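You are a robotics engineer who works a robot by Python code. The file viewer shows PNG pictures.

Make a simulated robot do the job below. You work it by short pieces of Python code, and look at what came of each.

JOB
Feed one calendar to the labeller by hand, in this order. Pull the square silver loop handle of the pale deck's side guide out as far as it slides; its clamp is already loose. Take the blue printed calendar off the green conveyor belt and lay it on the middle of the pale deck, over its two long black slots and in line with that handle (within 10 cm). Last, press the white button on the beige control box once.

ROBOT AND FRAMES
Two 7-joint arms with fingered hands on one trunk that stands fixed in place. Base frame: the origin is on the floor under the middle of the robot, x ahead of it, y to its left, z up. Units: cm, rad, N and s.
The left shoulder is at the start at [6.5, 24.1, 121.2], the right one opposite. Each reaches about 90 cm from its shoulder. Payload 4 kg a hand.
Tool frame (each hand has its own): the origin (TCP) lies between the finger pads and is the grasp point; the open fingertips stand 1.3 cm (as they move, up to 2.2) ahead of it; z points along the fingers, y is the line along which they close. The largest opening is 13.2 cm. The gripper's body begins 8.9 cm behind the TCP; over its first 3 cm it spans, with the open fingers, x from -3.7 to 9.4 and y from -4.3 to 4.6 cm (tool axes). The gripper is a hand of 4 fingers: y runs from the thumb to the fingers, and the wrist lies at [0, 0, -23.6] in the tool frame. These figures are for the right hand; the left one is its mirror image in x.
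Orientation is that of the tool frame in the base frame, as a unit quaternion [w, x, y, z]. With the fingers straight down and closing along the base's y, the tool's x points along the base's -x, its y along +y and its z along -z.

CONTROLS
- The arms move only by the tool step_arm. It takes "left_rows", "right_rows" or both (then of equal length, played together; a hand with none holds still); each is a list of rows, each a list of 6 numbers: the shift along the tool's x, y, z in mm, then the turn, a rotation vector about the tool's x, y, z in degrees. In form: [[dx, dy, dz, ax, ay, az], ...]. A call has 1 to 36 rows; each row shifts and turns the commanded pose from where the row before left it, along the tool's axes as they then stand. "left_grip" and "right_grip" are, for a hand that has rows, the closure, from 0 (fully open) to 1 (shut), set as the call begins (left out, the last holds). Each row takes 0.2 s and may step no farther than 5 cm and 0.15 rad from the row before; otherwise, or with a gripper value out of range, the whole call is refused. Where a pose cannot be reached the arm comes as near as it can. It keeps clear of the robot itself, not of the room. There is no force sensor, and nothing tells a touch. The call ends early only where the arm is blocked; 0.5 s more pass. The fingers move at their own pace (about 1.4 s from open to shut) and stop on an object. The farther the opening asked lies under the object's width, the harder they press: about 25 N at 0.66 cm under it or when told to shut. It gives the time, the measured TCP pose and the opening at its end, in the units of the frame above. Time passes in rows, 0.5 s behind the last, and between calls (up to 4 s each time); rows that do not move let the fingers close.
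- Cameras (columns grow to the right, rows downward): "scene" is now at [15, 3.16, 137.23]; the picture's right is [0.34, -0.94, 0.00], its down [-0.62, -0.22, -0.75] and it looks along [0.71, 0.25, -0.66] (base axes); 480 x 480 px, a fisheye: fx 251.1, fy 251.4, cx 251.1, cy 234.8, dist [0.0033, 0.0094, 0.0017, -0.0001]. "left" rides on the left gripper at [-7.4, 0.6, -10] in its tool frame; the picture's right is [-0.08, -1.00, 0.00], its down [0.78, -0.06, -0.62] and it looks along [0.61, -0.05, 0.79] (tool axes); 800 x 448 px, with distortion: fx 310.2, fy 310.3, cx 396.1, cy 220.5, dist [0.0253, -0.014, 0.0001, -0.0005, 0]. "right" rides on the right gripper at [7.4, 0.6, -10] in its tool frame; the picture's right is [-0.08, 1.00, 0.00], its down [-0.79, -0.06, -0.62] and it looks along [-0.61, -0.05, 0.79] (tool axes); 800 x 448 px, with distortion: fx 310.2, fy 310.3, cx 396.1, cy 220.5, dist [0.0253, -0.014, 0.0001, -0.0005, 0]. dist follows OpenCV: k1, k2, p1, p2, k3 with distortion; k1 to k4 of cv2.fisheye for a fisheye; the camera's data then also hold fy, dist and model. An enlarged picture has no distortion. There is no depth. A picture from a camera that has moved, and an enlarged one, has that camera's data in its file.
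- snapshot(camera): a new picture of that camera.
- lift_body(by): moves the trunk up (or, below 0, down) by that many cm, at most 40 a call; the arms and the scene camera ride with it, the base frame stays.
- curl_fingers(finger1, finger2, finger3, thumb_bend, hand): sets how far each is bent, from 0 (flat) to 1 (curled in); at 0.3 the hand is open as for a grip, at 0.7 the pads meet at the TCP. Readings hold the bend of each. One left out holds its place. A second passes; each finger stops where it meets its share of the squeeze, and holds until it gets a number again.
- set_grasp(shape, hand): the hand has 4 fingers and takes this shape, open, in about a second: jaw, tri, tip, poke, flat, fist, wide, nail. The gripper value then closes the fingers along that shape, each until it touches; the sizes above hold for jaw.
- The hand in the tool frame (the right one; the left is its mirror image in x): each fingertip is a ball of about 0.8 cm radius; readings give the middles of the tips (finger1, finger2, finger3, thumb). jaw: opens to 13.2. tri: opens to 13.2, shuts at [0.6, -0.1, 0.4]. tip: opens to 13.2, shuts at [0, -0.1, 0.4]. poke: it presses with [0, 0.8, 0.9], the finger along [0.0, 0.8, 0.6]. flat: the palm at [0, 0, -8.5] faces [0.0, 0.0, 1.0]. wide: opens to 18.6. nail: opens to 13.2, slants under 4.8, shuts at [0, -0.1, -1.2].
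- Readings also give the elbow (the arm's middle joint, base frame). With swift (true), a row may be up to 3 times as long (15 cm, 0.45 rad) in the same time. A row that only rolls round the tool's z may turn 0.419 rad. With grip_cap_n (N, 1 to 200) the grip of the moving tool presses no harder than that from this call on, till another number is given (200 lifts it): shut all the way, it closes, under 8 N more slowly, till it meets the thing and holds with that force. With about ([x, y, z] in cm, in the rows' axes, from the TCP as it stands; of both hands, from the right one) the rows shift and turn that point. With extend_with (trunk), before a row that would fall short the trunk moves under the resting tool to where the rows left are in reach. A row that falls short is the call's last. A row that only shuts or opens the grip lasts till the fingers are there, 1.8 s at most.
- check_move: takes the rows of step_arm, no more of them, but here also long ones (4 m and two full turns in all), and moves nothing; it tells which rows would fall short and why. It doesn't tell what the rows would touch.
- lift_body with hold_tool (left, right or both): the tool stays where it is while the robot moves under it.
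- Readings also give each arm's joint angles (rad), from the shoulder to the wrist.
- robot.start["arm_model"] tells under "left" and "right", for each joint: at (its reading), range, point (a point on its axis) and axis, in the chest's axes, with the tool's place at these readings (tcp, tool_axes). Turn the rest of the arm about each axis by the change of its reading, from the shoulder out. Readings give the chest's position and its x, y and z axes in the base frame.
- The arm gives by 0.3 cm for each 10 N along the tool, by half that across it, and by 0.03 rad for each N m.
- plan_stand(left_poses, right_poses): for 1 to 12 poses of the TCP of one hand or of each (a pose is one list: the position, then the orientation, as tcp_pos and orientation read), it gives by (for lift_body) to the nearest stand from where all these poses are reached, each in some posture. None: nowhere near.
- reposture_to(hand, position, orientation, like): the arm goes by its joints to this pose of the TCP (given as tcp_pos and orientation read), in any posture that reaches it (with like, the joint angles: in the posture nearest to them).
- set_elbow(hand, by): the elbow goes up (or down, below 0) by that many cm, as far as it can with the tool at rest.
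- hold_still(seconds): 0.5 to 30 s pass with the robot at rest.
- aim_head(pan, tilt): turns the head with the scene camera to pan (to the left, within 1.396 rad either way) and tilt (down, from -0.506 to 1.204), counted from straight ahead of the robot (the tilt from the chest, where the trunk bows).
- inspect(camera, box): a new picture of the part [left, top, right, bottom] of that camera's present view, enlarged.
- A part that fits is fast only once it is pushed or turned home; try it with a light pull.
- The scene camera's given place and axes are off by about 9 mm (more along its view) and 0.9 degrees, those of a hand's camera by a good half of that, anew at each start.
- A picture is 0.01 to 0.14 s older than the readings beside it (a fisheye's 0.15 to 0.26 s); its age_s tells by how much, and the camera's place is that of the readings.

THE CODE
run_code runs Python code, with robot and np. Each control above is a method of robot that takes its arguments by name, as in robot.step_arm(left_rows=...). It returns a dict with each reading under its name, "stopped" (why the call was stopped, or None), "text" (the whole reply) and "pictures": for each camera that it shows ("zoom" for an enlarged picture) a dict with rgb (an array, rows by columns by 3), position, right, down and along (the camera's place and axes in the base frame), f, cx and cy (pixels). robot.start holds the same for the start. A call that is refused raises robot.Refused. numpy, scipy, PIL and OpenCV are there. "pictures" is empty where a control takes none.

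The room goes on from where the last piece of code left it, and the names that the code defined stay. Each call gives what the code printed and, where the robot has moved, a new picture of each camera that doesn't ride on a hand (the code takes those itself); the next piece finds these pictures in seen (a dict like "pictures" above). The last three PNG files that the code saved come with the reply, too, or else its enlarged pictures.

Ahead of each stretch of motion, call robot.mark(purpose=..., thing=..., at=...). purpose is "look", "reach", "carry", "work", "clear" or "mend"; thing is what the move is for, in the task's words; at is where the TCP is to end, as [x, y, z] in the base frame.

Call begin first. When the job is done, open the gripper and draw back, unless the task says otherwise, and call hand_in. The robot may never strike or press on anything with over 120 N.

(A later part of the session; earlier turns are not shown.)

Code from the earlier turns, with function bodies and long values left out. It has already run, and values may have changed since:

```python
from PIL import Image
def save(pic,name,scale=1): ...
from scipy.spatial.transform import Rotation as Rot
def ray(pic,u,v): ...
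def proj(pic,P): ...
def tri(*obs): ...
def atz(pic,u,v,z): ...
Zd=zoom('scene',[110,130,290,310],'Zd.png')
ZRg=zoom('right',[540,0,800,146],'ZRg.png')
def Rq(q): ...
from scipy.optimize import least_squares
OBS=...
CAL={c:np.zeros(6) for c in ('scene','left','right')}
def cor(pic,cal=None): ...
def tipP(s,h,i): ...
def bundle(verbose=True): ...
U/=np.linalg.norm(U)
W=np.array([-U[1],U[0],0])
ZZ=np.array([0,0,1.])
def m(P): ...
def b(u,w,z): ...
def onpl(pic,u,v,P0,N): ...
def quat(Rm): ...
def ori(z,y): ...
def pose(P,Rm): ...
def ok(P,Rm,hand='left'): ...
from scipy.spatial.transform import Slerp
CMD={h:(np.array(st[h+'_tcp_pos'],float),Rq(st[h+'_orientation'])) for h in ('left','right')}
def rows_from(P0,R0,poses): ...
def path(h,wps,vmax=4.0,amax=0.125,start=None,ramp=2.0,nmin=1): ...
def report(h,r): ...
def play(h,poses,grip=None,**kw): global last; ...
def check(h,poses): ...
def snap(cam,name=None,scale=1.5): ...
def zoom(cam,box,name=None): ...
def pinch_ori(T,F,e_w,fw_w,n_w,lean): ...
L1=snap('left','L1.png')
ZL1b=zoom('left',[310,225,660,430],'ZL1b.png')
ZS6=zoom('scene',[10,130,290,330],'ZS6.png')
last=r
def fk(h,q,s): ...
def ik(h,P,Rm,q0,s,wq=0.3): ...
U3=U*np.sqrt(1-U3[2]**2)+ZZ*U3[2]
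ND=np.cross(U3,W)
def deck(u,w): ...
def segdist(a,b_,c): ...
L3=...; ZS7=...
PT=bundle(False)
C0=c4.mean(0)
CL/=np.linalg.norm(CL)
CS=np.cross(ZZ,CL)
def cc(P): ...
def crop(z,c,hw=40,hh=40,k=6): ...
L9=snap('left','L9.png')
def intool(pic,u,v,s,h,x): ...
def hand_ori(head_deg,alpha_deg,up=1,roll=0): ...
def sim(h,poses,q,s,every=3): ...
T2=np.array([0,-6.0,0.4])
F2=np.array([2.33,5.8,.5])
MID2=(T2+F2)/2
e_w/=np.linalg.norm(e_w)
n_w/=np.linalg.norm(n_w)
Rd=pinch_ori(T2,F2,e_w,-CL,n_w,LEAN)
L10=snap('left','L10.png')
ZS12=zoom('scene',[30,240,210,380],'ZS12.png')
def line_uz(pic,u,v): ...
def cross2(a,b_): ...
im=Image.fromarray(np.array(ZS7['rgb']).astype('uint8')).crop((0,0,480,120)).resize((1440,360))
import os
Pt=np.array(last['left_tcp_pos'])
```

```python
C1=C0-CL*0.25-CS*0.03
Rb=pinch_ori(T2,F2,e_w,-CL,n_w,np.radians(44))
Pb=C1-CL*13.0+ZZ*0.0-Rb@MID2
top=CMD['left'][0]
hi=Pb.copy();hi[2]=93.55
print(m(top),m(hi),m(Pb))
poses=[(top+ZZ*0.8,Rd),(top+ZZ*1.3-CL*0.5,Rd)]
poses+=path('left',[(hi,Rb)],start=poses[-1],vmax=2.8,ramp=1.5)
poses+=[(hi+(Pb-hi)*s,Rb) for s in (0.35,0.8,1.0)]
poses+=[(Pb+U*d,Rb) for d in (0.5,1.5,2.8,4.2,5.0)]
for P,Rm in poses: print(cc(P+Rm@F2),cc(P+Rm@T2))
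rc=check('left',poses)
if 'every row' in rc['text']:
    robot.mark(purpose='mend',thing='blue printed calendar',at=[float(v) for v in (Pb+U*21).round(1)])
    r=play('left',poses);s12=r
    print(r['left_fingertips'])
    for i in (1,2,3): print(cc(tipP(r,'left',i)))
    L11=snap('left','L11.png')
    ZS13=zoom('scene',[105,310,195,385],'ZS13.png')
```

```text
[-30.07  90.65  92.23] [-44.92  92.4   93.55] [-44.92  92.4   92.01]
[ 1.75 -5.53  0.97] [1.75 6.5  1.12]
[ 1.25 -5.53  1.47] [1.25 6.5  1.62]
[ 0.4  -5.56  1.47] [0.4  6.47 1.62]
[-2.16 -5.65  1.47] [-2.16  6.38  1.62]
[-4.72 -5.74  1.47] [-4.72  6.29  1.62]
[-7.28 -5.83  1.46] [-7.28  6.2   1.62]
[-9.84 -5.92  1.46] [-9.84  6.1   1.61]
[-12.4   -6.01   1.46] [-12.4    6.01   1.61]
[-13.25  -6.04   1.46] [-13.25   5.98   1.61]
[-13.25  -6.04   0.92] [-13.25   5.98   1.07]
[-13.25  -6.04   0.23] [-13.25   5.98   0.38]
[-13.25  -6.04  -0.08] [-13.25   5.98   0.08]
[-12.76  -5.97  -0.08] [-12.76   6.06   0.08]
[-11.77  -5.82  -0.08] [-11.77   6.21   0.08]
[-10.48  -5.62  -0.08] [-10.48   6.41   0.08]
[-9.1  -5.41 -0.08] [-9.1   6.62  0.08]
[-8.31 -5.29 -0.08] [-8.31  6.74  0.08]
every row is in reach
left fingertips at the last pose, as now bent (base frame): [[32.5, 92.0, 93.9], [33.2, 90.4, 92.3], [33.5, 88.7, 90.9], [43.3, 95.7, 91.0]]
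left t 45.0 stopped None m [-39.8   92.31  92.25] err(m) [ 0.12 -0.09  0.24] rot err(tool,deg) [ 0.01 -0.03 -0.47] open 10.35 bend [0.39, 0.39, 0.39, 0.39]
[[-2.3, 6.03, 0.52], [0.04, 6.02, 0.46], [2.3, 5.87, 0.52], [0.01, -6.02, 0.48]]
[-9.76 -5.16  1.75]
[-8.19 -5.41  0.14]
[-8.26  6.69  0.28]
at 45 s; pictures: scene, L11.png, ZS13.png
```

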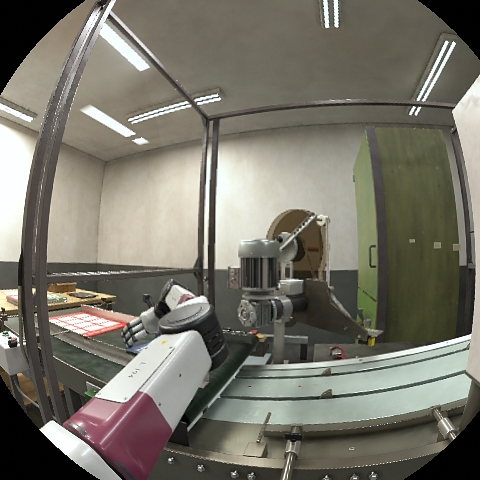

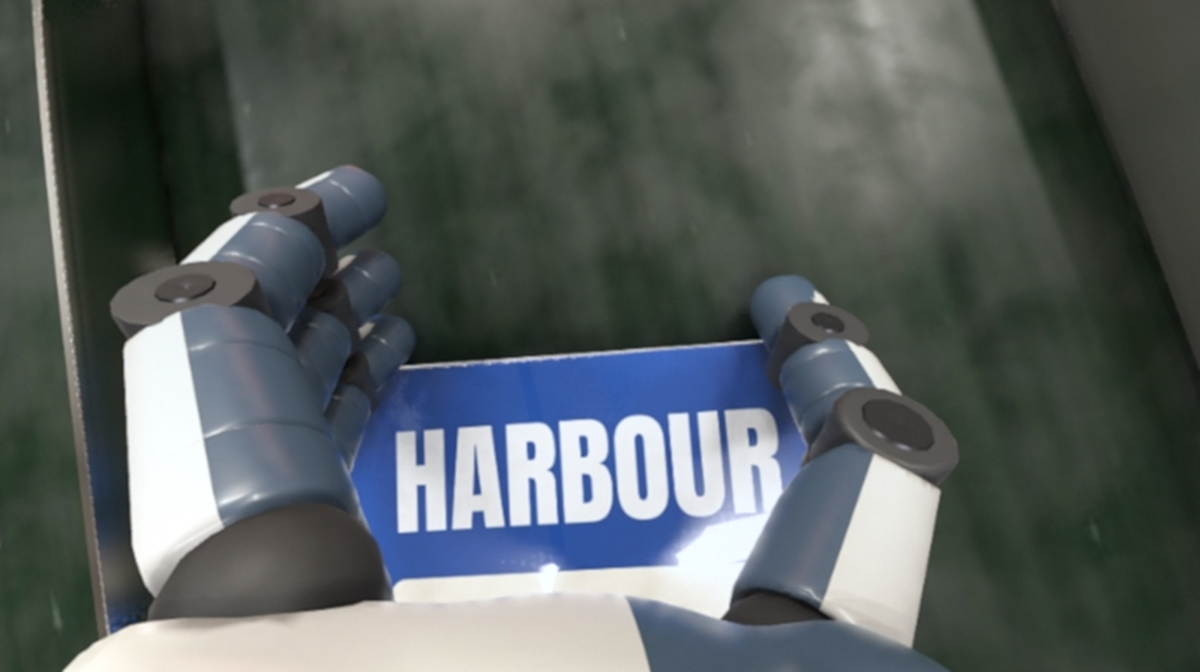

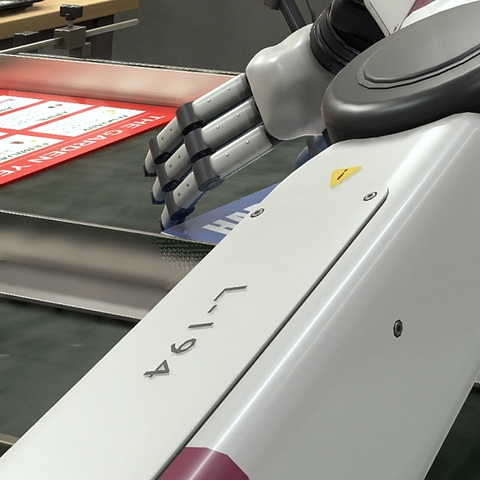

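```python
# letter corners on the cover, in the calendar's own axes, from the earlier view L3
def calpts(pic,uvs,sc=1.5): return np.array([onpl(pic,u/sc,v/sc,C0,ZZ) for u,v in uvs])
ref=np.array([cc(P)[:2] for P in calpts(L3,((448,146),(449,218),(728,208)))]);print(ref)
def calpose(pic,uvs,ref,sc=1.5):
    Q=calpts(pic,uvs,sc)[:,:2];a=ref-ref.mean(0);q=Q-Q.mean(0)
    ang=np.arctan2((a[:,0]*q[:,1]-a[:,1]*q[:,0]).sum(),(a*q).sum());R2_=np.array([[np.cos(ang),-np.sin(ang)],[np.sin(ang),np.cos(ang)]])
    c=Q.mean(0)-R2_@ref.mean(0);L_=np.array([np.cos(ang),np.sin(ang),0])
    return np.r_[c,C0[2]],L_,np.abs(Q-(ref@R2_.T+c)).max()
Cn,Ln,e=calpose(L11,((396,432),(399,533),(781,510)),ref);print(m(Cn),np.degrees(np.arctan2(Ln@W,Ln@U)),e)
E=calpts(L11,((403,368),(760,342)));print([m(x) for x in E],(E-Cn)@Ln)
rest=-11.9-Cn@U;print(rest)
Pe=CMD['left'][0]+U*rest+W*0.2
poses=path('left',[(Pe,Rb)],vmax=1.8,ramp=2)
r=play('left',poses);s13=r
print(r['left_fingertips'],r['left_joint angles'],m(r['left_elbow']))
L12=snap('left','L12.png')
ZS14=zoom('scene',[130,290,280,410],'ZS14.png')
```

```text
[[-8.6  -5.76]
 [-5.55 -5.76]
 [-5.54  5.78]]
[-28.05  90.19  90.88] -8.438307000004691 0.10098079158737505
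[array([-39.26,  86.37,  90.88]), array([-37.56,  97.3 ,  90.88])] [-10.52677875 -10.45028321]
16.148582492535482
left t 47.6 stopped None m [-23.68  92.45  92.11] err(m) [ 0.09 -0.15  0.1 ] rot err(tool,deg) [-0.04  0.04 -0.34] open 10.27 bend [0.39, 0.39, 0.39, 0.39]
[[-2.3, 6.03, 0.52], [0.04, 6.02, 0.46], [2.3, 5.87, 0.52], [0.0, -6.15, 0.28]] [2.52, 0.305, -1.593, 1.096, 0.738, -1.108, 2.288] [  8.96  63.1  106.44]
at 48 s; pictures: scene, L12.png, ZS14.png
```

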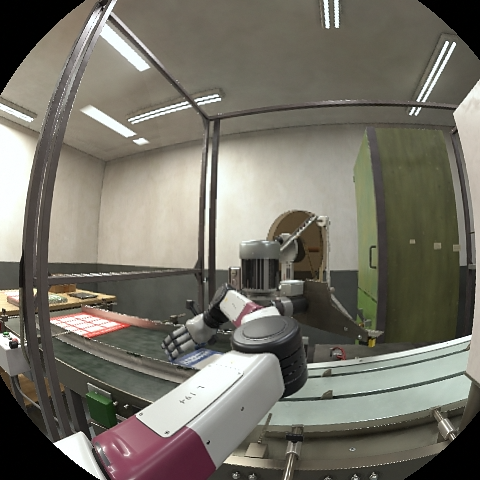

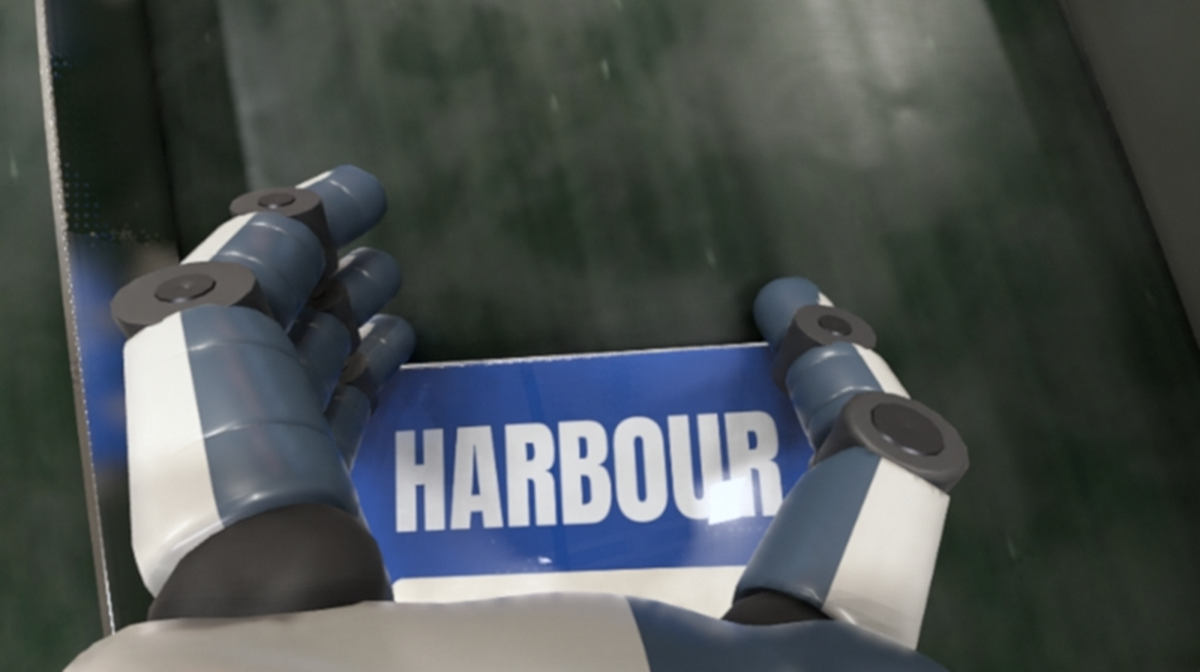

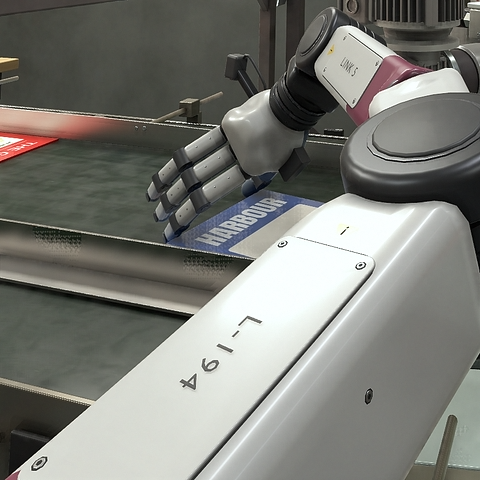

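```python
Cn,Ln,e=calpose(L12,((394,432),(397,532),(781,514)),ref);Sn=np.cross(ZZ,Ln);print(m(Cn),np.degrees(np.arctan2(Ln@W,Ln@U)),e)
hd0=-90-np.degrees(np.arctan2(Ln@W,Ln@U));DL=15
Rk=hand_ori(hd0+DL,15)
PINCH=np.array([0,-0.1,0.45])
Qk=Cn+Ln*7.25-Sn*2.2-ZZ*0.4
Pk=Qk-Rk@PINCH;print(hd0,m(Pk))
Ppk=Pk+Ln*6.0-Sn*1.0+ZZ*1.0
def mix(Ra,Rb_,s): return Slerp([0,1],Rot.from_matrix([Ra,Rb_]))(s).as_matrix()
P0,R0_=CMD['left']
app=[(P0+ZZ*3.0-U*0.3,R0_),(b(-12,89.5,101),mix(R0_,Rk,0.3)),(b(0.5,86.5,98.5),mix(R0_,Rk,0.8)),(Ppk,Rk)]
def tilt_deck(Rm): return Rot.from_rotvec(-W*np.arcsin(U3[2])).as_matrix()@Rm
print(m(tilt_deck(np.eye(3))@U))
Rl=tilt_deck(hand_ori(DL,30));Pl=deck(37.3,92.5)+ND*7.2
car=[(Pk+ZZ*4+Ln*2,hand_ori(hd0+DL,3)),(b(10,85,98.5),hand_ori(-58,5)),(b(25,86,100),hand_ori(-25,12)),(deck(35,89)+ND*11,tilt_deck(hand_ori(DL-5,18))),(Pl,Rl)]
allw=app+[(Pk,Rk)]+car
r=robot.check_move(left_rows=rows_from(P0,R0_,allw));print(r['text'])
q=sim('left',path('left',app),np.array(last['left_joint angles']),last,4)
q=sim('left',path('left',car,start=(Pk,Rk)),q,last,3)
```

```text
[-12.05  90.26  90.88] -8.901603572359585 0.11997533892598256
-81.09839642764041 [-4.85 86.8  90.69]
[0.99 0.   0.12]
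left hand would fall short: row 4, 7, 8, 9, 10 (row 4: the arm would meet the robot's body; short by 1.1 cm and 0.052 rad; another posture of the arm reaches the last pose; with extend_with the robot looks for a place from which the rows are in reach)
left fingertips at the last pose, as now bent (base frame): [[95.5, 38.3, 98.3], [94.4, 40.3, 98.0], [93.2, 42.3, 97.6], [89.9, 36.3, 87.5]]
   0 [-23.92  92.62  92.9 ] [ 2.53  0.31 -1.6   1.08  0.73 -1.12  2.28] 0.0 elbow [  8.71  63.04 106.7 ] wrist [ -7.71  90.12 109.92]
   4 [-16.94  90.68 100.26] [ 2.57  0.14 -1.67  1.11  0.59 -1.23  2.09] 0.0 elbow [ 13.9   59.93 108.66] wrist [  1.14  88.32 115.31]
   8 [ -5.16  88.11 101.78] [ 2.5  -0.16 -1.65  1.22  0.42 -1.24  1.81] 0.0 elbow [ 22.16  54.01 106.34] wrist [ 15.32  84.38 112.99]
   12 [1.000e-02 8.687e+01 9.993e+01] [ 2.43 -0.33 -1.6   1.34  0.32 -1.14  1.58] 0.0 elbow [ 26.08  49.67 103.89] wrist [ 21.27  80.83 108.3 ]
   16 [ 0.91 85.03 92.32] [ 2.64 -0.4  -1.03  1.59 -0.33 -0.87  1.85] 0.0 elbow [ 26.57  46.21 108.73] wrist [21.86 76.01 98.56]
   17 [ 0.92 84.89 91.69] [ 2.65 -0.4  -1.    1.61 -0.37 -0.86  1.86] 0.0 elbow [ 26.56  46.15 108.82] wrist [21.8  75.64 97.81]
   0 [-4.68 86.77 91.33] [ 2.59 -0.32 -1.07  1.64 -0.42 -0.73  1.9 ] 0.0 elbow [ 25.43  49.   107.65] wrist [16.39 77.46 96.61]
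   3 [ 0.98 85.92 96.69] [ 2.62 -0.4  -1.    1.59 -0.66 -0.94  2.06] 0.0 elbow [ 26.73  46.33 108.12] wrist [22.35 75.82 96.96]
   6 [13.32 84.93 98.98] [ 2.9  -0.4  -0.6   1.49 -0.86 -1.12  2.06] 0.0 elbow [ 24.74  43.15 115.15] wrist [ 32.25  71.07 101.84]
   9 [22.71 85.7  99.98] [ 2.97 -0.4  -0.44  1.43 -1.   -0.97  2.03] 6.4 elbow [ 24.13  41.97 116.75] wrist [ 36.67  68.12 103.63]
   12 [28.89 86.49 99.4 ] [ 2.97 -0.4  -0.42  1.53 -1.47 -0.64  2.42] 15.6 elbow [ 24.17  41.93 116.71] wrist [ 34.94  67.43 101.01]
   15 [33.43 88.78 96.33] [ 2.97 -0.4  -0.5   1.57 -2.1  -0.3   3.  ] 11.8 elbow [ 24.02  42.06 116.85] wrist [ 32.16  68.82 101.65]
   18 [36.41 92.5  92.61] [ 2.97 -0.23 -0.44  1.43 -2.31 -0.05  3.  ] 4.5 elbow [ 20.92  46.77 117.81] wrist [ 31.17  73.32 103.57]
at 48 s; pictures: scene
```

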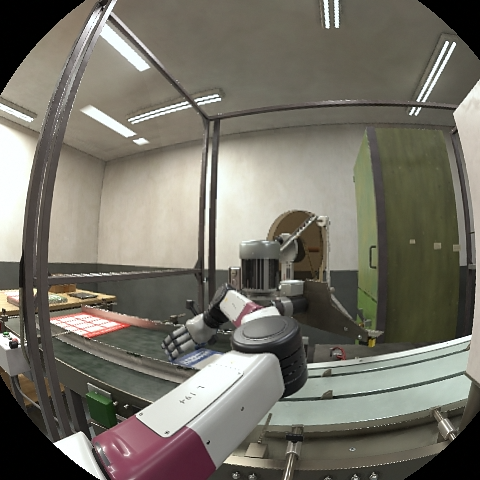

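```python
robot.mark(purpose='reach',thing='blue printed calendar',at=[float(v) for v in Pk.round(1)])
r=robot.lift_body(by=10,hold_tool='right');last=r;s14=r
print(r['text'])
print(m(r['left_tcp_pos']),m(r['left_elbow']),m(r['right_tcp_pos']),m(r['right_elbow']))
CMD['left']=(np.array(last['left_tcp_pos'],float),Rq(last['left_orientation']))
print(np.degrees(Rot.from_matrix(Rb.T@CMD['left'][1]).as_rotvec()))
L13=snap('left','L13.png')
S4=snap('scene','S4.png',2)
```

```text
time_s: 49.9
left_tcp_pos: [49.78, 81.28, 102.06]
left_orientation: [-0.14, 0.783, -0.497, -0.347]
left_opening: 10.3
left_shape: wide
left_bend: [0.39, 0.39, 0.39, 0.39]
left_fingertips: [[-2.3, 6.03, 0.52], [0.04, 6.02, 0.46], [2.3, 5.87, 0.52], [0.01, -6.1, 0.4]]
left_joint angles: [2.267, 0.433, -1.326, 0.695, 0.365, -1.253, 2.611]
left_elbow: [42.42, 41.33, 117.52]
right_tcp_pos: [58.51, -12.87, 119.02]
right_orientation: [0.193, 0.34, 0.797, 0.461]
right_opening: 7.68
right_shape: jaw
right_bend: [0.47, 0.47, 0.47, 0.47]
right_fingertips: [[2.3, 4.67, 0.57], [0.06, 4.73, 0.46], [-2.24, 4.65, 0.66], [0.01, -4.78, 0.26]]
right_joint angles: [2.531, 1.079, 1.616, 2.117, -1.407, -0.923, 0.45]
right_elbow: [29.65, -52.94, 119.27]
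trunk travel left (down, up): [-10.0, 25.1]
chest position: [11.98, -0.02, 109.0]
chest axes: [[0.9379, 0.0, -0.347], [0.0, 1.0, 0.0001], [0.347, -0.0001, 0.9379]]
head pan, tilt: [1.049, -0.101]
[-23.73  92.31 102.06] [ -0.16  59.22 117.52] [ 49.96  33.07 119.02] [ 58.65 -15.54 119.27]
[-0.17034992  0.08617255 -0.38920486]
at 50 s; pictures: scene, L13.png, S4.png
```

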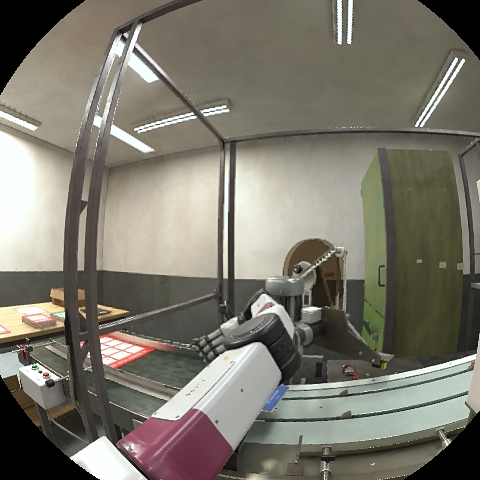

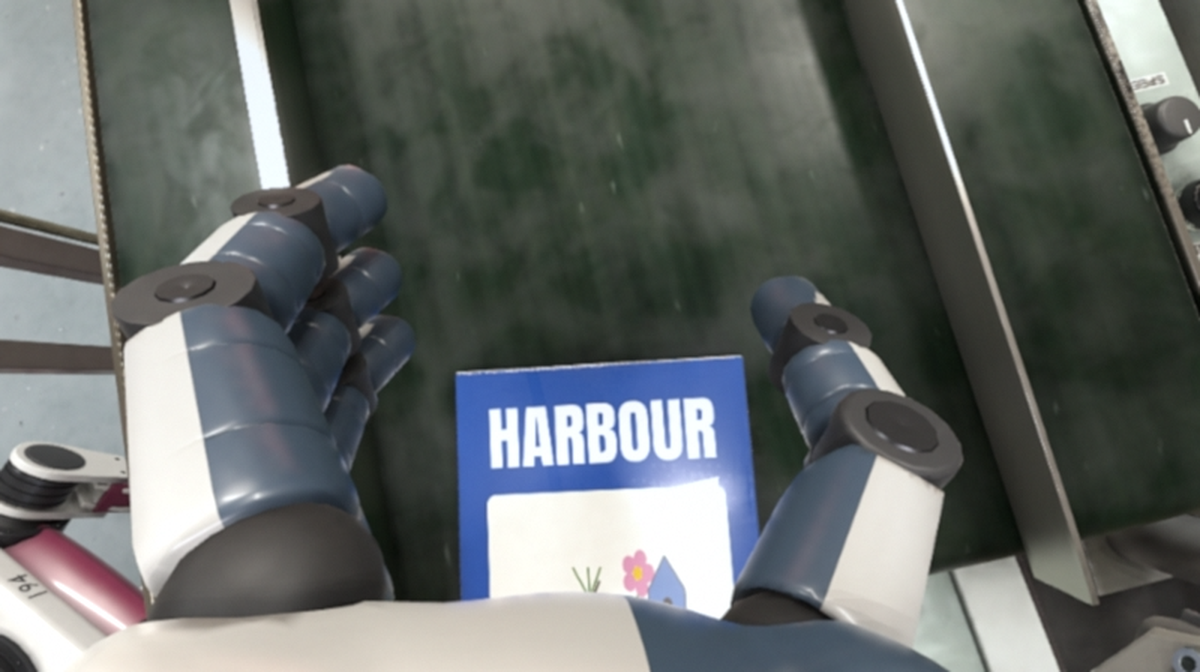

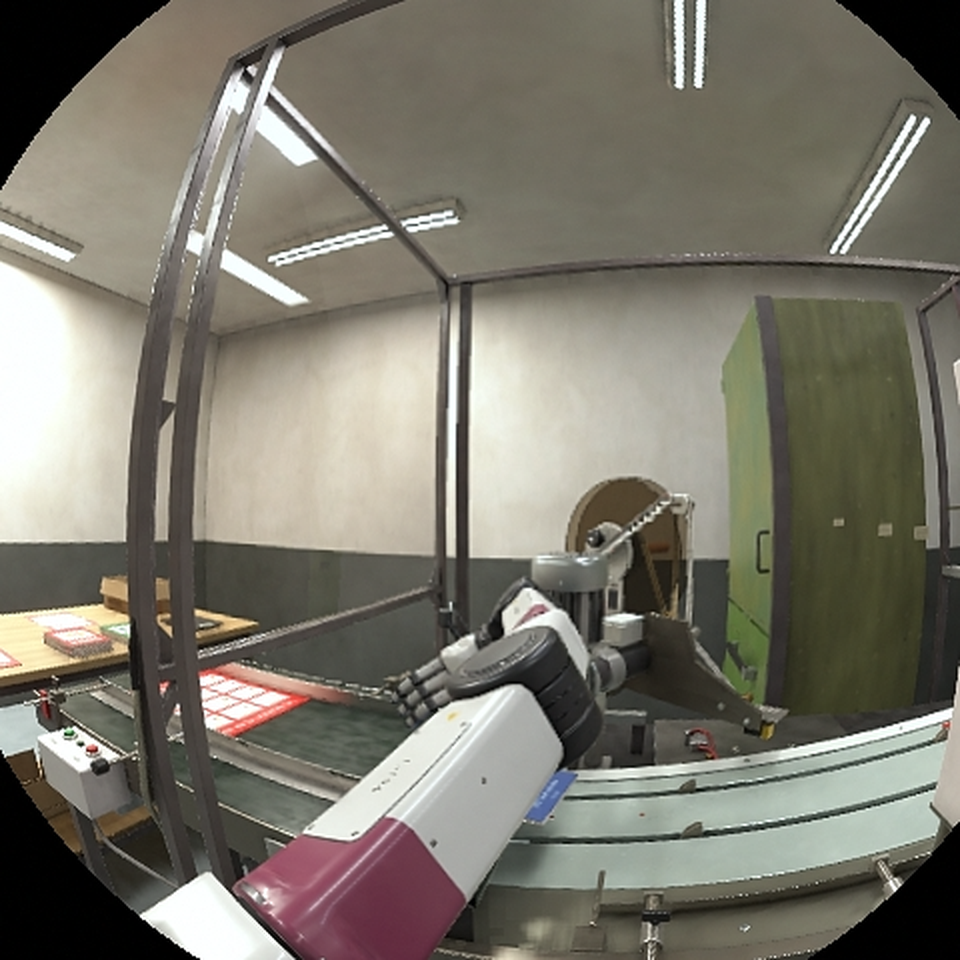

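```python
Cn2,Ln2,e=calpose(L13,((456,372),(742,355),(638,573)),np.array([[-10.47,-7.43],[-10.47,7.43],[-0.16,1.41]]));print(m(Cn2),np.degrees(np.arctan2(Ln2@W,Ln2@U)),e)
P0,R0_=CMD['left']
app=[(b(-10,88.5,102),mix(R0_,Rk,0.42)),(b(0.3,85.8,97.5),mix(R0_,Rk,0.88)),(Ppk,Rk)]
allw=app+[(Pk,Rk)]+car
r=robot.check_move(left_rows=rows_from(P0,R0_,allw));print(r['text'])
pa=path('left',app,vmax=3.2);print(len(pa))
check('left',pa)
for P,Rm in pa: print(m(P),'cam',m(P+Rm@np.array([-9.5,0.6,-10.5])),'thumb',m(P+Rm@np.array([0,-4.5,0.4])),'f3',m(P+Rm@np.array([2.3,4.3,0.4])))
q=sim('left',pa,np.array(last['left_joint angles']),last,4)
q=sim('left',path('left',car,start=(Pk,Rk)),q,last,3)
```

```text
[-12.13  90.21  90.88] -9.347513365638262 0.02888496844302324
every row is in reach
left fingertips at the last pose, as now bent (base frame): [[95.4, 38.2, 98.1], [94.3, 40.2, 97.8], [93.1, 42.2, 97.5], [89.8, 36.3, 87.3]]
16
every row is in reach
left fingertips at the last pose, as now bent (base frame): [[63.1, 61.1, 97.5], [60.9, 60.3, 97.5], [58.8, 59.5, 97.4], [62.0, 57.2, 85.8]]
[-23.12  92.13 102.05] cam [-22.26  93.43 116.13] thumb [-22.1   96.43 101.1 ] f3 [-23.12  87.39 100.82]
[-21.28  91.58 102.01] cam [-19.74  93.62 115.95] thumb [-20.09  95.76 100.77] f3 [-21.57  86.79 101.06]
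[-18.84  90.87 101.97] cam [-16.35  93.82 115.6 ] thumb [-17.46  94.85 100.34] f3 [-19.5   86.05 101.41]
[-16.42  90.18 101.94] cam [-12.94  93.95 115.14] thumb [-14.88  93.92  99.94] f3 [-17.43  85.39 101.79]
[-14.04  89.52 101.93] cam [ -9.53  94.02 114.59] thumb [-12.37  92.99  99.56] f3 [-15.37  84.82 102.22]
[-11.71  88.92 101.96] cam [ -6.14  94.03 113.94] thumb [-9.96 92.06 99.23] f3 [-13.33  84.36 102.7 ]
[ -9.44  88.37 102.02] cam [ -2.8   93.97 113.22] thumb [-7.65 91.16 98.95] f3 [-11.32  84.01 103.22]
[ -7.25  87.88 102.08] cam [  0.44  93.83 112.39] thumb [-5.47 90.29 98.69] f3 [ -9.35  83.79 103.74]
[ -5.21  87.45 102.01] cam [  3.5   93.6  111.34] thumb [-3.48 89.44 98.34] f3 [ -7.48  83.66 104.11]
[ -3.38  87.04 101.67] cam [  6.29  93.24 109.97] thumb [-1.75 88.61 97.76] f3 [ -5.77  83.6  104.2 ]
[ -1.81  86.64 100.91] cam [  8.73  92.74 108.15] thumb [-0.32 87.8  96.81] f3 [ -4.27  83.58 103.83]
[-0.58 86.24 99.61] cam [ 10.74  92.12 105.8 ] thumb [ 0.75 86.99 95.36] f3 [ -3.05  83.58 102.88]
[ 0.27 85.82 97.61] cam [ 12.25  91.36 102.78] thumb [ 1.41 86.19 93.26] f3 [ -2.18  83.55 101.19]
[ 0.71 85.36 94.87] cam [13.23 90.49 99.08] thumb [ 1.64 85.38 90.45] f3 [-1.68 83.48 98.7 ]
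[ 0.88 85.01 92.5 ] cam [13.75 89.77 96.03] thumb [ 1.64 84.77 88.06] f3 [-1.45 83.41 96.5 ]
[ 0.92 84.89 91.69] cam [13.9  89.52 94.99] thumb [ 1.63 84.57 87.24] f3 [-1.38 83.39 95.74]
   0 [-23.12  92.13 102.05] [ 2.26  0.41 -1.32  0.72  0.36 -1.25  2.59] 0.0 elbow [  0.67  58.81 117.67] wrist [ -6.7   89.76 118.88]
   4 [-14.04  89.52 101.93] [ 2.2   0.14 -1.3   0.91  0.23 -1.24  2.36] 0.0 elbow [  9.44  55.47 116.56] wrist [  5.06  86.98 115.63]
   8 [ -5.21  87.45 102.01] [ 2.14 -0.08 -1.26  0.99  0.08 -1.25  2.09] 0.0 elbow [ 15.67  51.24 114.74] wrist [ 15.73  82.95 112.02]
   12 [ 0.27 85.82 97.61] [ 2.05 -0.25 -1.2   1.12 -0.04 -1.13  1.87] 0.0 elbow [ 19.9   47.13 111.57] wrist [ 21.49  78.16 104.67]
   15 [ 0.92 84.89 91.69] [ 1.96 -0.3  -1.16  1.19 -0.09 -1.02  1.83] 0.0 elbow [ 21.17  45.58 108.29] wrist [21.8  75.64 97.81]
   0 [-4.68 86.77 91.33] [ 1.93 -0.23 -1.2   1.24 -0.11 -0.91  1.85] 0.0 elbow [ 19.7   47.63 107.21] wrist [16.39 77.46 96.61]
   3 [ 0.98 85.92 96.69] [ 1.87 -0.32 -1.31  1.15 -0.21 -1.08  1.89] 0.0 elbow [ 21.29  45.19 105.56] wrist [22.35 75.82 96.96]
   6 [13.32 84.93 98.98] [ 2.08 -0.4  -1.    1.06 -0.42 -1.15  1.9 ] 0.0 elbow [ 22.85  42.33 111.79] wrist [ 32.25  71.07 101.84]
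   9 [22.71 85.7  99.98] [ 2.32 -0.4  -0.6   1.16 -0.86 -0.95  2.04] 0.0 elbow [ 22.26  40.6  118.26] wrist [ 35.31  66.26 104.67]
   12 [28.89 86.49 99.4 ] [ 2.44 -0.4  -0.46  1.4  -1.48 -0.62  2.52] 0.0 elbow [ 21.46  39.27 121.78] wrist [ 32.15  63.58 104.22]
   15 [33.43 88.78 96.33] [ 2.45 -0.22 -0.33  1.41 -2.23 -0.5   3.  ] 0.0 elbow [ 18.29  44.12 122.82] wrist [ 28.89  66.52 102.84]
   18 [36.41 92.5  92.61] [ 2.31 -0.16 -0.48  1.1  -2.15 -0.09  2.91] 0.0 elbow [ 18.05  47.17 118.68] wrist [ 29.69  72.72 103.68]
at 50 s; pictures: scene
```

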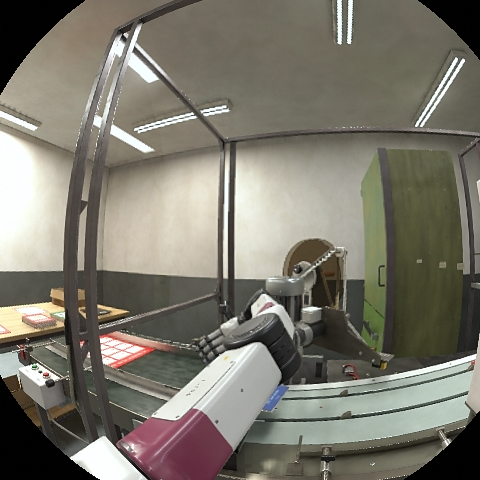

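```python
robot.mark(purpose='reach',thing='blue printed calendar',at=[float(v) for v in Pk.round(1)])
r=play('left',pa,grip=0.66);s15=r
print(r['left_fingertips'],r['left_joint angles'],m(r['left_elbow']),r['chest position'])
for i in range(4): print(m(tipP(r,'left',i)))
L14=snap('left','L14.png')
c4n=[Cn2+Ln2*a+np.cross(ZZ,Ln2)*c for a,c in ((-10.5,-7.42),(-10.5,7.42),(10.5,7.42),(10.5,-7.42))]
print([(proj(cor(L14),P)*1.5).round(0).tolist() for P in c4n])
ZS15=zoom('scene',[200,340,340,450],'ZS15.png')
```

```text
left t 53.7 stopped None m [ 0.82 84.82 91.67] err(m) [-0.09 -0.07 -0.02] rot err(tool,deg) [ 0.21 -0.15 -0.08] open 6.36 bend [0.51, 0.51, 0.51, 0.5]
[[-2.27, 3.91, 0.49], [0.0, 3.97, 0.48], [2.35, 4.01, 0.55], [0.06, -4.28, 0.46]] [1.983, -0.3, -1.129, 1.206, -0.124, -1.012, 1.852] [ 21.13  45.86 108.77] [12.02, -0.01, 108.97]
[ 0.38 87.5  95.32]
[-0.55 85.43 95.37]
[-1.58 83.31 95.39]
[ 1.42 84.5  87.42]
[[512.0, 250.0], [499.0, 23.0], [585.0, -132.0], [582.0, 379.0]]
at 54 s; pictures: scene, L14.png, ZS15.png
```

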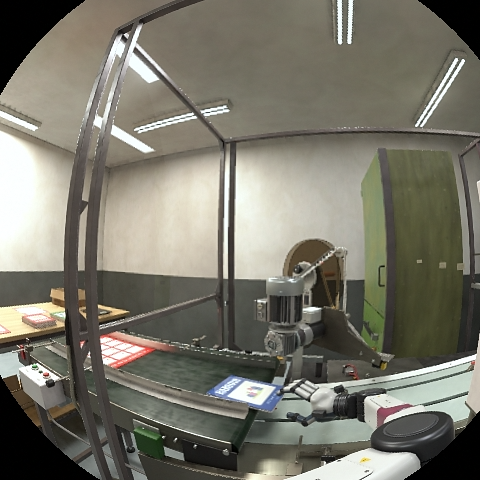

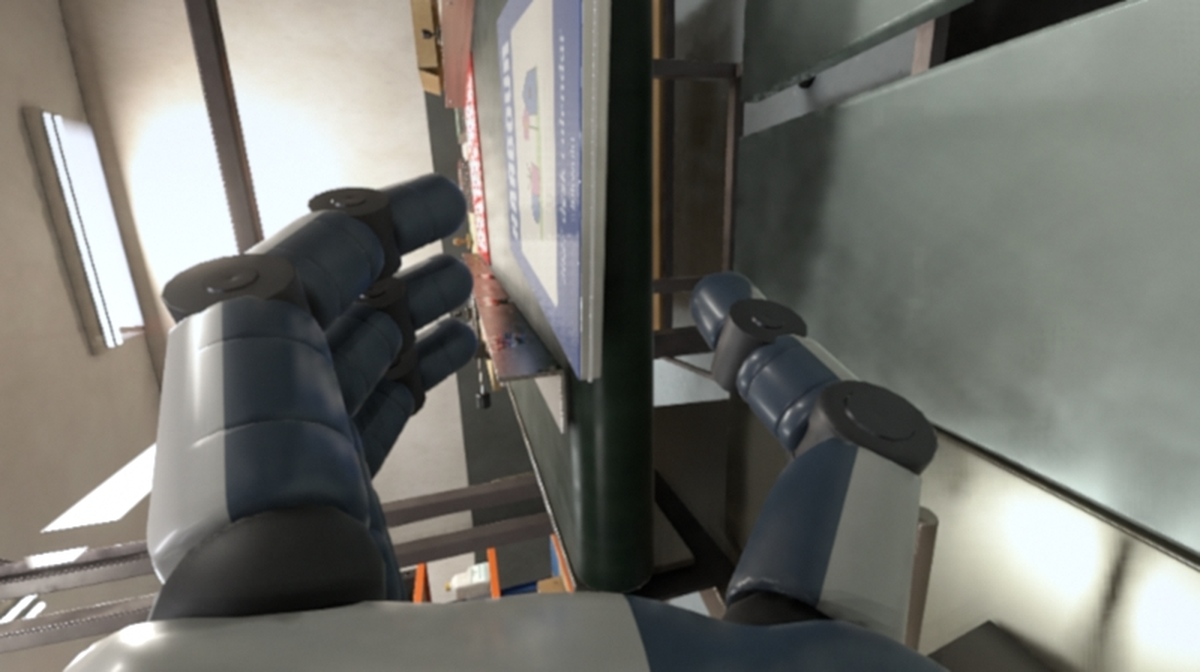

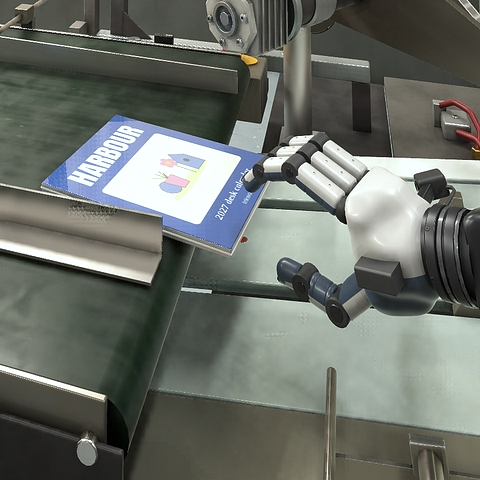

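```python
Sn2=np.cross(ZZ,Ln2)
Qk=Cn2+Ln2*7.0-Sn2*2.1-ZZ*0.42
Pk=Qk-Rk@PINCH;print(m(Pk))
r=play('left',path('left',[(Pk,Rk)],vmax=1.8,ramp=1.5))
r=play('left',[(Pk,Rk)],grip=1.0);s16=r
print(r['left_fingertips'])
for i in range(4): print(m(tipP(r,'left',i)))
L15=snap('left','L15.png')
ZS16=zoom('scene',[200,340,340,450],'ZS16.png')
```

```text
[-5.19 86.84 90.67]
left t 55.2 stopped None m [-4.99 86.91 90.73] err(m) [0.21 0.08 0.06] rot err(tool,deg) [ 0.29 -0.25 -0.13] open 6.36 bend [0.51, 0.51, 0.51, 0.5]
left t 58.0 stopped None m [-4.96 86.91 90.76] err(m) [0.23 0.08 0.09] rot err(tool,deg) [ 0.29 -0.25 -0.13] open 0.34 bend [0.69, 0.69, 0.69, 0.68]
[[-2.25, 0.88, 0.57], [-0.04, 0.91, 0.57], [2.34, 0.92, 0.44], [0.02, -1.3, 0.32]]
[-4.75 89.28 91.47]
[-5.66 87.27 91.49]
[-6.52 85.05 91.52]
[-4.93 86.89 89.42]
at 58 s; pictures: scene, L15.png, ZS16.png
```

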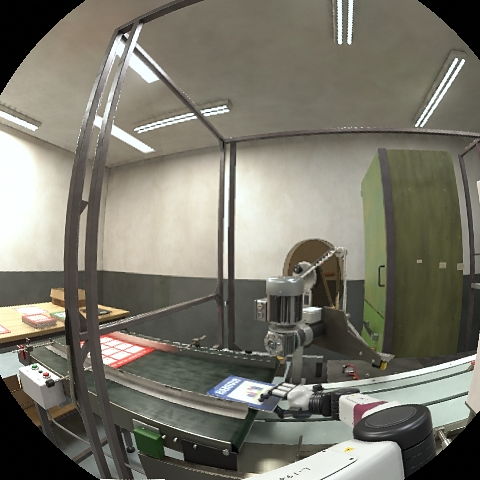

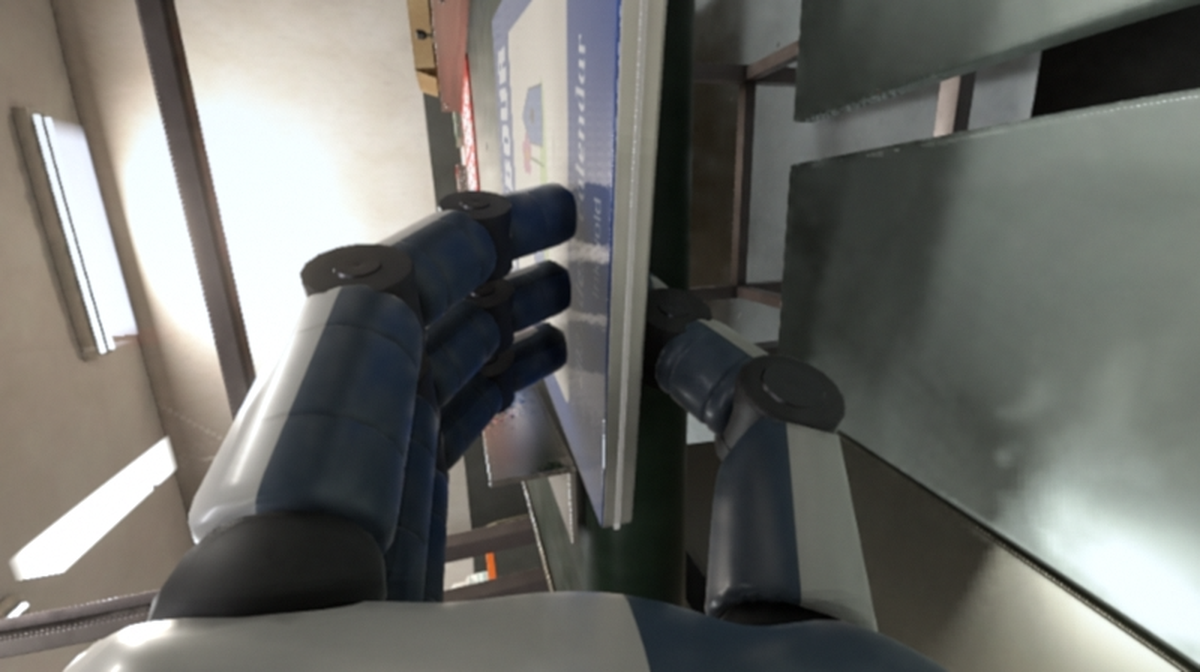

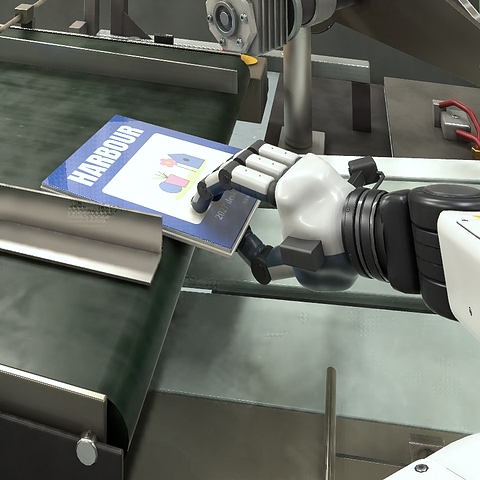

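```python
robot.mark(purpose='carry',thing='blue printed calendar',at=[float(v) for v in Pl.round(1)])
Rc=hand_ori(hd0+DL,4);Pc=Pk+ZZ*6+U*3
pl=path('left',[(Pk+ZZ*3+U*0.7,mix(Rk,Rc,0.6)),(Pc,Rc)],vmax=1.3,ramp=2)
check('left',pl)
r=play('left',pl);s17=r
print(r['left_fingertips'],r['left_joint angles'],m(r['left_elbow']))
L16=snap('left','L16.png')
ZS17=zoom('scene',[200,325,340,435],'ZS17.png')
```

```text
every row is in reach
left fingertips at the last pose, as now bent (base frame): [[62.8, 63.4, 97.6], [60.6, 62.6, 97.6], [58.5, 61.8, 97.6], [60.7, 62.3, 95.4]]
left t 59.9 stopped None m [-2.24 86.97 97.02] err(m) [-0.05  0.13  0.35] rot err(tool,deg) [ 0.61 -0.31  0.01] open 0.47 bend [0.69, 0.68, 0.68, 0.68]
[[-2.25, 1.0, 0.63], [0.06, 0.93, 0.62], [2.32, 1.1, 0.43], [-0.04, -1.06, 0.2]] [1.946, -0.267, -1.234, 1.199, -0.239, -1.012, 1.878] [ 20.34  46.72 107.88]
at 60 s; pictures: scene, L16.png, ZS17.png
```

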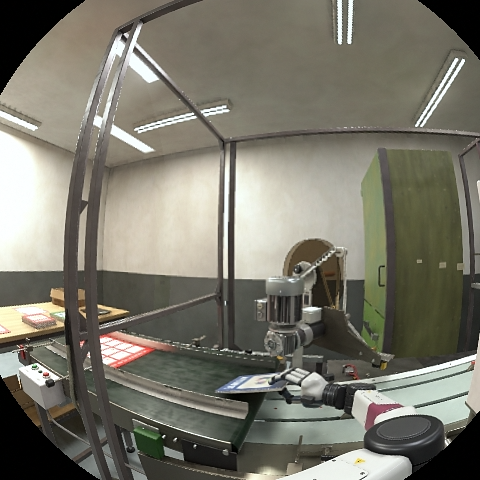

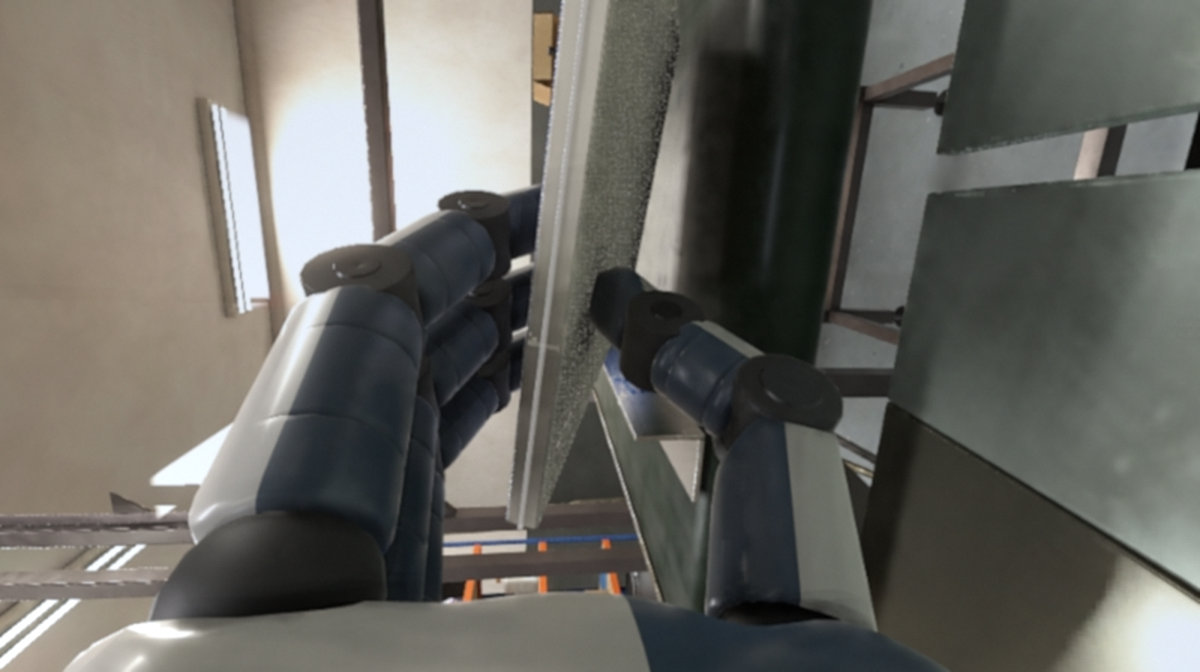

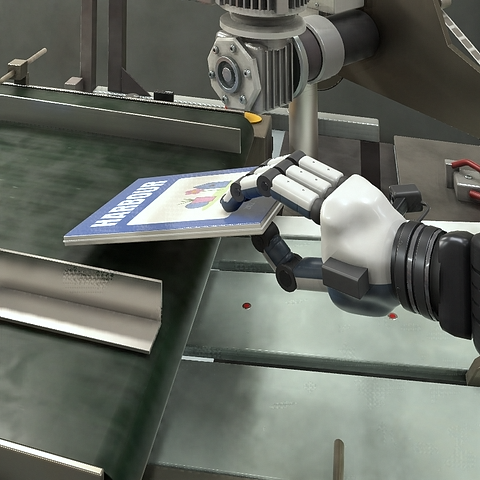

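```python
CORN={'cH':np.array([-10.5,-7.42,0]),'cR':np.array([-10.5,7.42,0]),'cF':np.array([10.5,7.42,0]),'cN':np.array([10.5,-7.42,0]),'flower':np.array([-0.16,1.41,0]),'hole':np.array([1.4,2.78,0])}
def fitcal(obs,c0,R0,extra=None):
    def f(x):
        Rm=R0@Rot.from_rotvec(x[3:]).as_matrix();r=[]
        for pic,k,u,v in obs: r+=list((proj(cor(pic),x[:3]+Rm@CORN[k])-[u,v])/pic['f']*300)
        if extra: r+=extra(x[:3],Rm)
        return r
    so=least_squares(f,np.r_[c0,0,0,0]);print('res',np.round(so.fun,1));return so.x[:3],R0@Rot.from_rotvec(so.x[3:]).as_matrix()
Rcal0=np.array([Ln2,Sn2,ZZ]).T
tipm=(tipP(s17,'left',1)+tipP(s17,'left',3))/2
ex=lambda c,Rm: list((Rm.T@(tipm-c)-np.array([7.15,-2.1,-0.4]))/np.array([0.5,0.5,0.15]))
ch,Rh=fitcal([(ZS17,'cH',63,237),(ZS17,'cR',128,177),(ZS17,'cN',261,224),(L16,'cN',507/1.5,520/1.5)],Cn2+ZZ*4,Rcal0,ex)
print([m(ch+Rh@CORN[k]).tolist() for k in ('cH','cR','cF','cN')])
Pt=np.array(s17['left_tcp_pos']);Rt=Rq(s17['left_orientation'])
c_t=Rt.T@(ch-Pt);R_t=Rt.T@Rh;print(c_t.round(2),R_t.round(3),'pinch in cal',(Rh.T@(tipm-ch)).round(2))
print('droop',np.degrees(np.arctan2(R_t[2,2],R_t[1,2])),'roll',np.degrees(np.arcsin(R_t[0,2])))
```

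```text
res [-1.3  0.   1.   0.2  0.4 -3.6  1.   0.4  0.3  0.6 -0.7]
[[-20.4, 83.33, 92.66], [-18.52, 97.99, 91.35], [1.45, 95.99, 97.53], [-0.43, 81.32, 98.84]]
[ 0.52 -1.3   7.83] [[-0.303 -0.953  0.005]
 [ 0.221 -0.065  0.973]
 [-0.927  0.296  0.23 ]] pinch in cal [ 7.3  -1.79 -0.5 ]
droop 13.282435296362749 roll 0.3059221803915105
at 60 s; pictures: none, as the robot has not moved
```

```python
OBS['red1']=[(Zd,96,247),(ZRg,607,331),(ZL1b,490,85),(ZS17,247,305.5)]
OBS['red2']=[(Zd,189,214),(ZS6,254,173),(ZS17,393,316)]
CALold={k:v.copy() for k,v in CAL.items()}
PT=bundle(False)
for k in ('red1','red2','screw','white','b1','b6'): print(k,m(PT[k]),[ (proj(cor(o[0]),PT[k])-o[1:]).round(1).tolist() for o in OBS[k]])
print(m(deck(PT['red1']@U,98)),m(deck(PT['red2']@U,98)))
print('slots',[m(onpl(ZS17,u,v,PT['red2'],ND)).tolist() for u,v in ((300,359),(300,370),(230,265),(230,271))])
```

```text
scene [ 0.04  0.44  0.49 -0.37 -0.46 -0.1 ] [0.13 0.13 0.08 0.1  0.09 0.06]
left [ 0.36  0.45 -0.65  0.2   0.46 -0.23] [0.07 0.06 0.08 0.06 0.06 0.09]
right [-0.17  0.51  0.28 -0.23  0.33 -0.22] [0.08 0.09 0.16 0.13 0.1  0.1 ]
cost 30.676943409517648
red1 [-5.16 99.53 79.05] [[-0.1, 1.8], [-0.2, 0.8], [-0.2, 0.2], [-0.9, -0.7]]
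red2 [10.4  97.23 82.54] [[0.9, 2.1], [0.3, -0.8], [-0.5, -0.4]]
screw [23.89 70.77 82.91] [[1.4, 0.7], [0.5, 0.4], [0.6, -0.2], [0.2, 0.0]]
white [ 51.18  49.71 120.41] [[0.4, -0.0], [0.0, -0.2]]
b1 [-9.33 61.15 79.87] [[0.2, -0.1], [1.6, -0.1], [0.5, -0.9], [-0.3, -0.3]]
b6 [23.79 61.46 84.05] [[0.2, 0.1], [0.1, 0.0], [-0.0, -0.0]]
[-5.16 98.   80.18] [10.4  98.   82.11]
slots [[1.68, 90.38, 81.45], [1.81, 89.06, 81.47], [-7.82, 103.71, 80.27], [-7.6, 102.62, 80.3]]
at 60 s; pictures: none, as the robot has not moved
```

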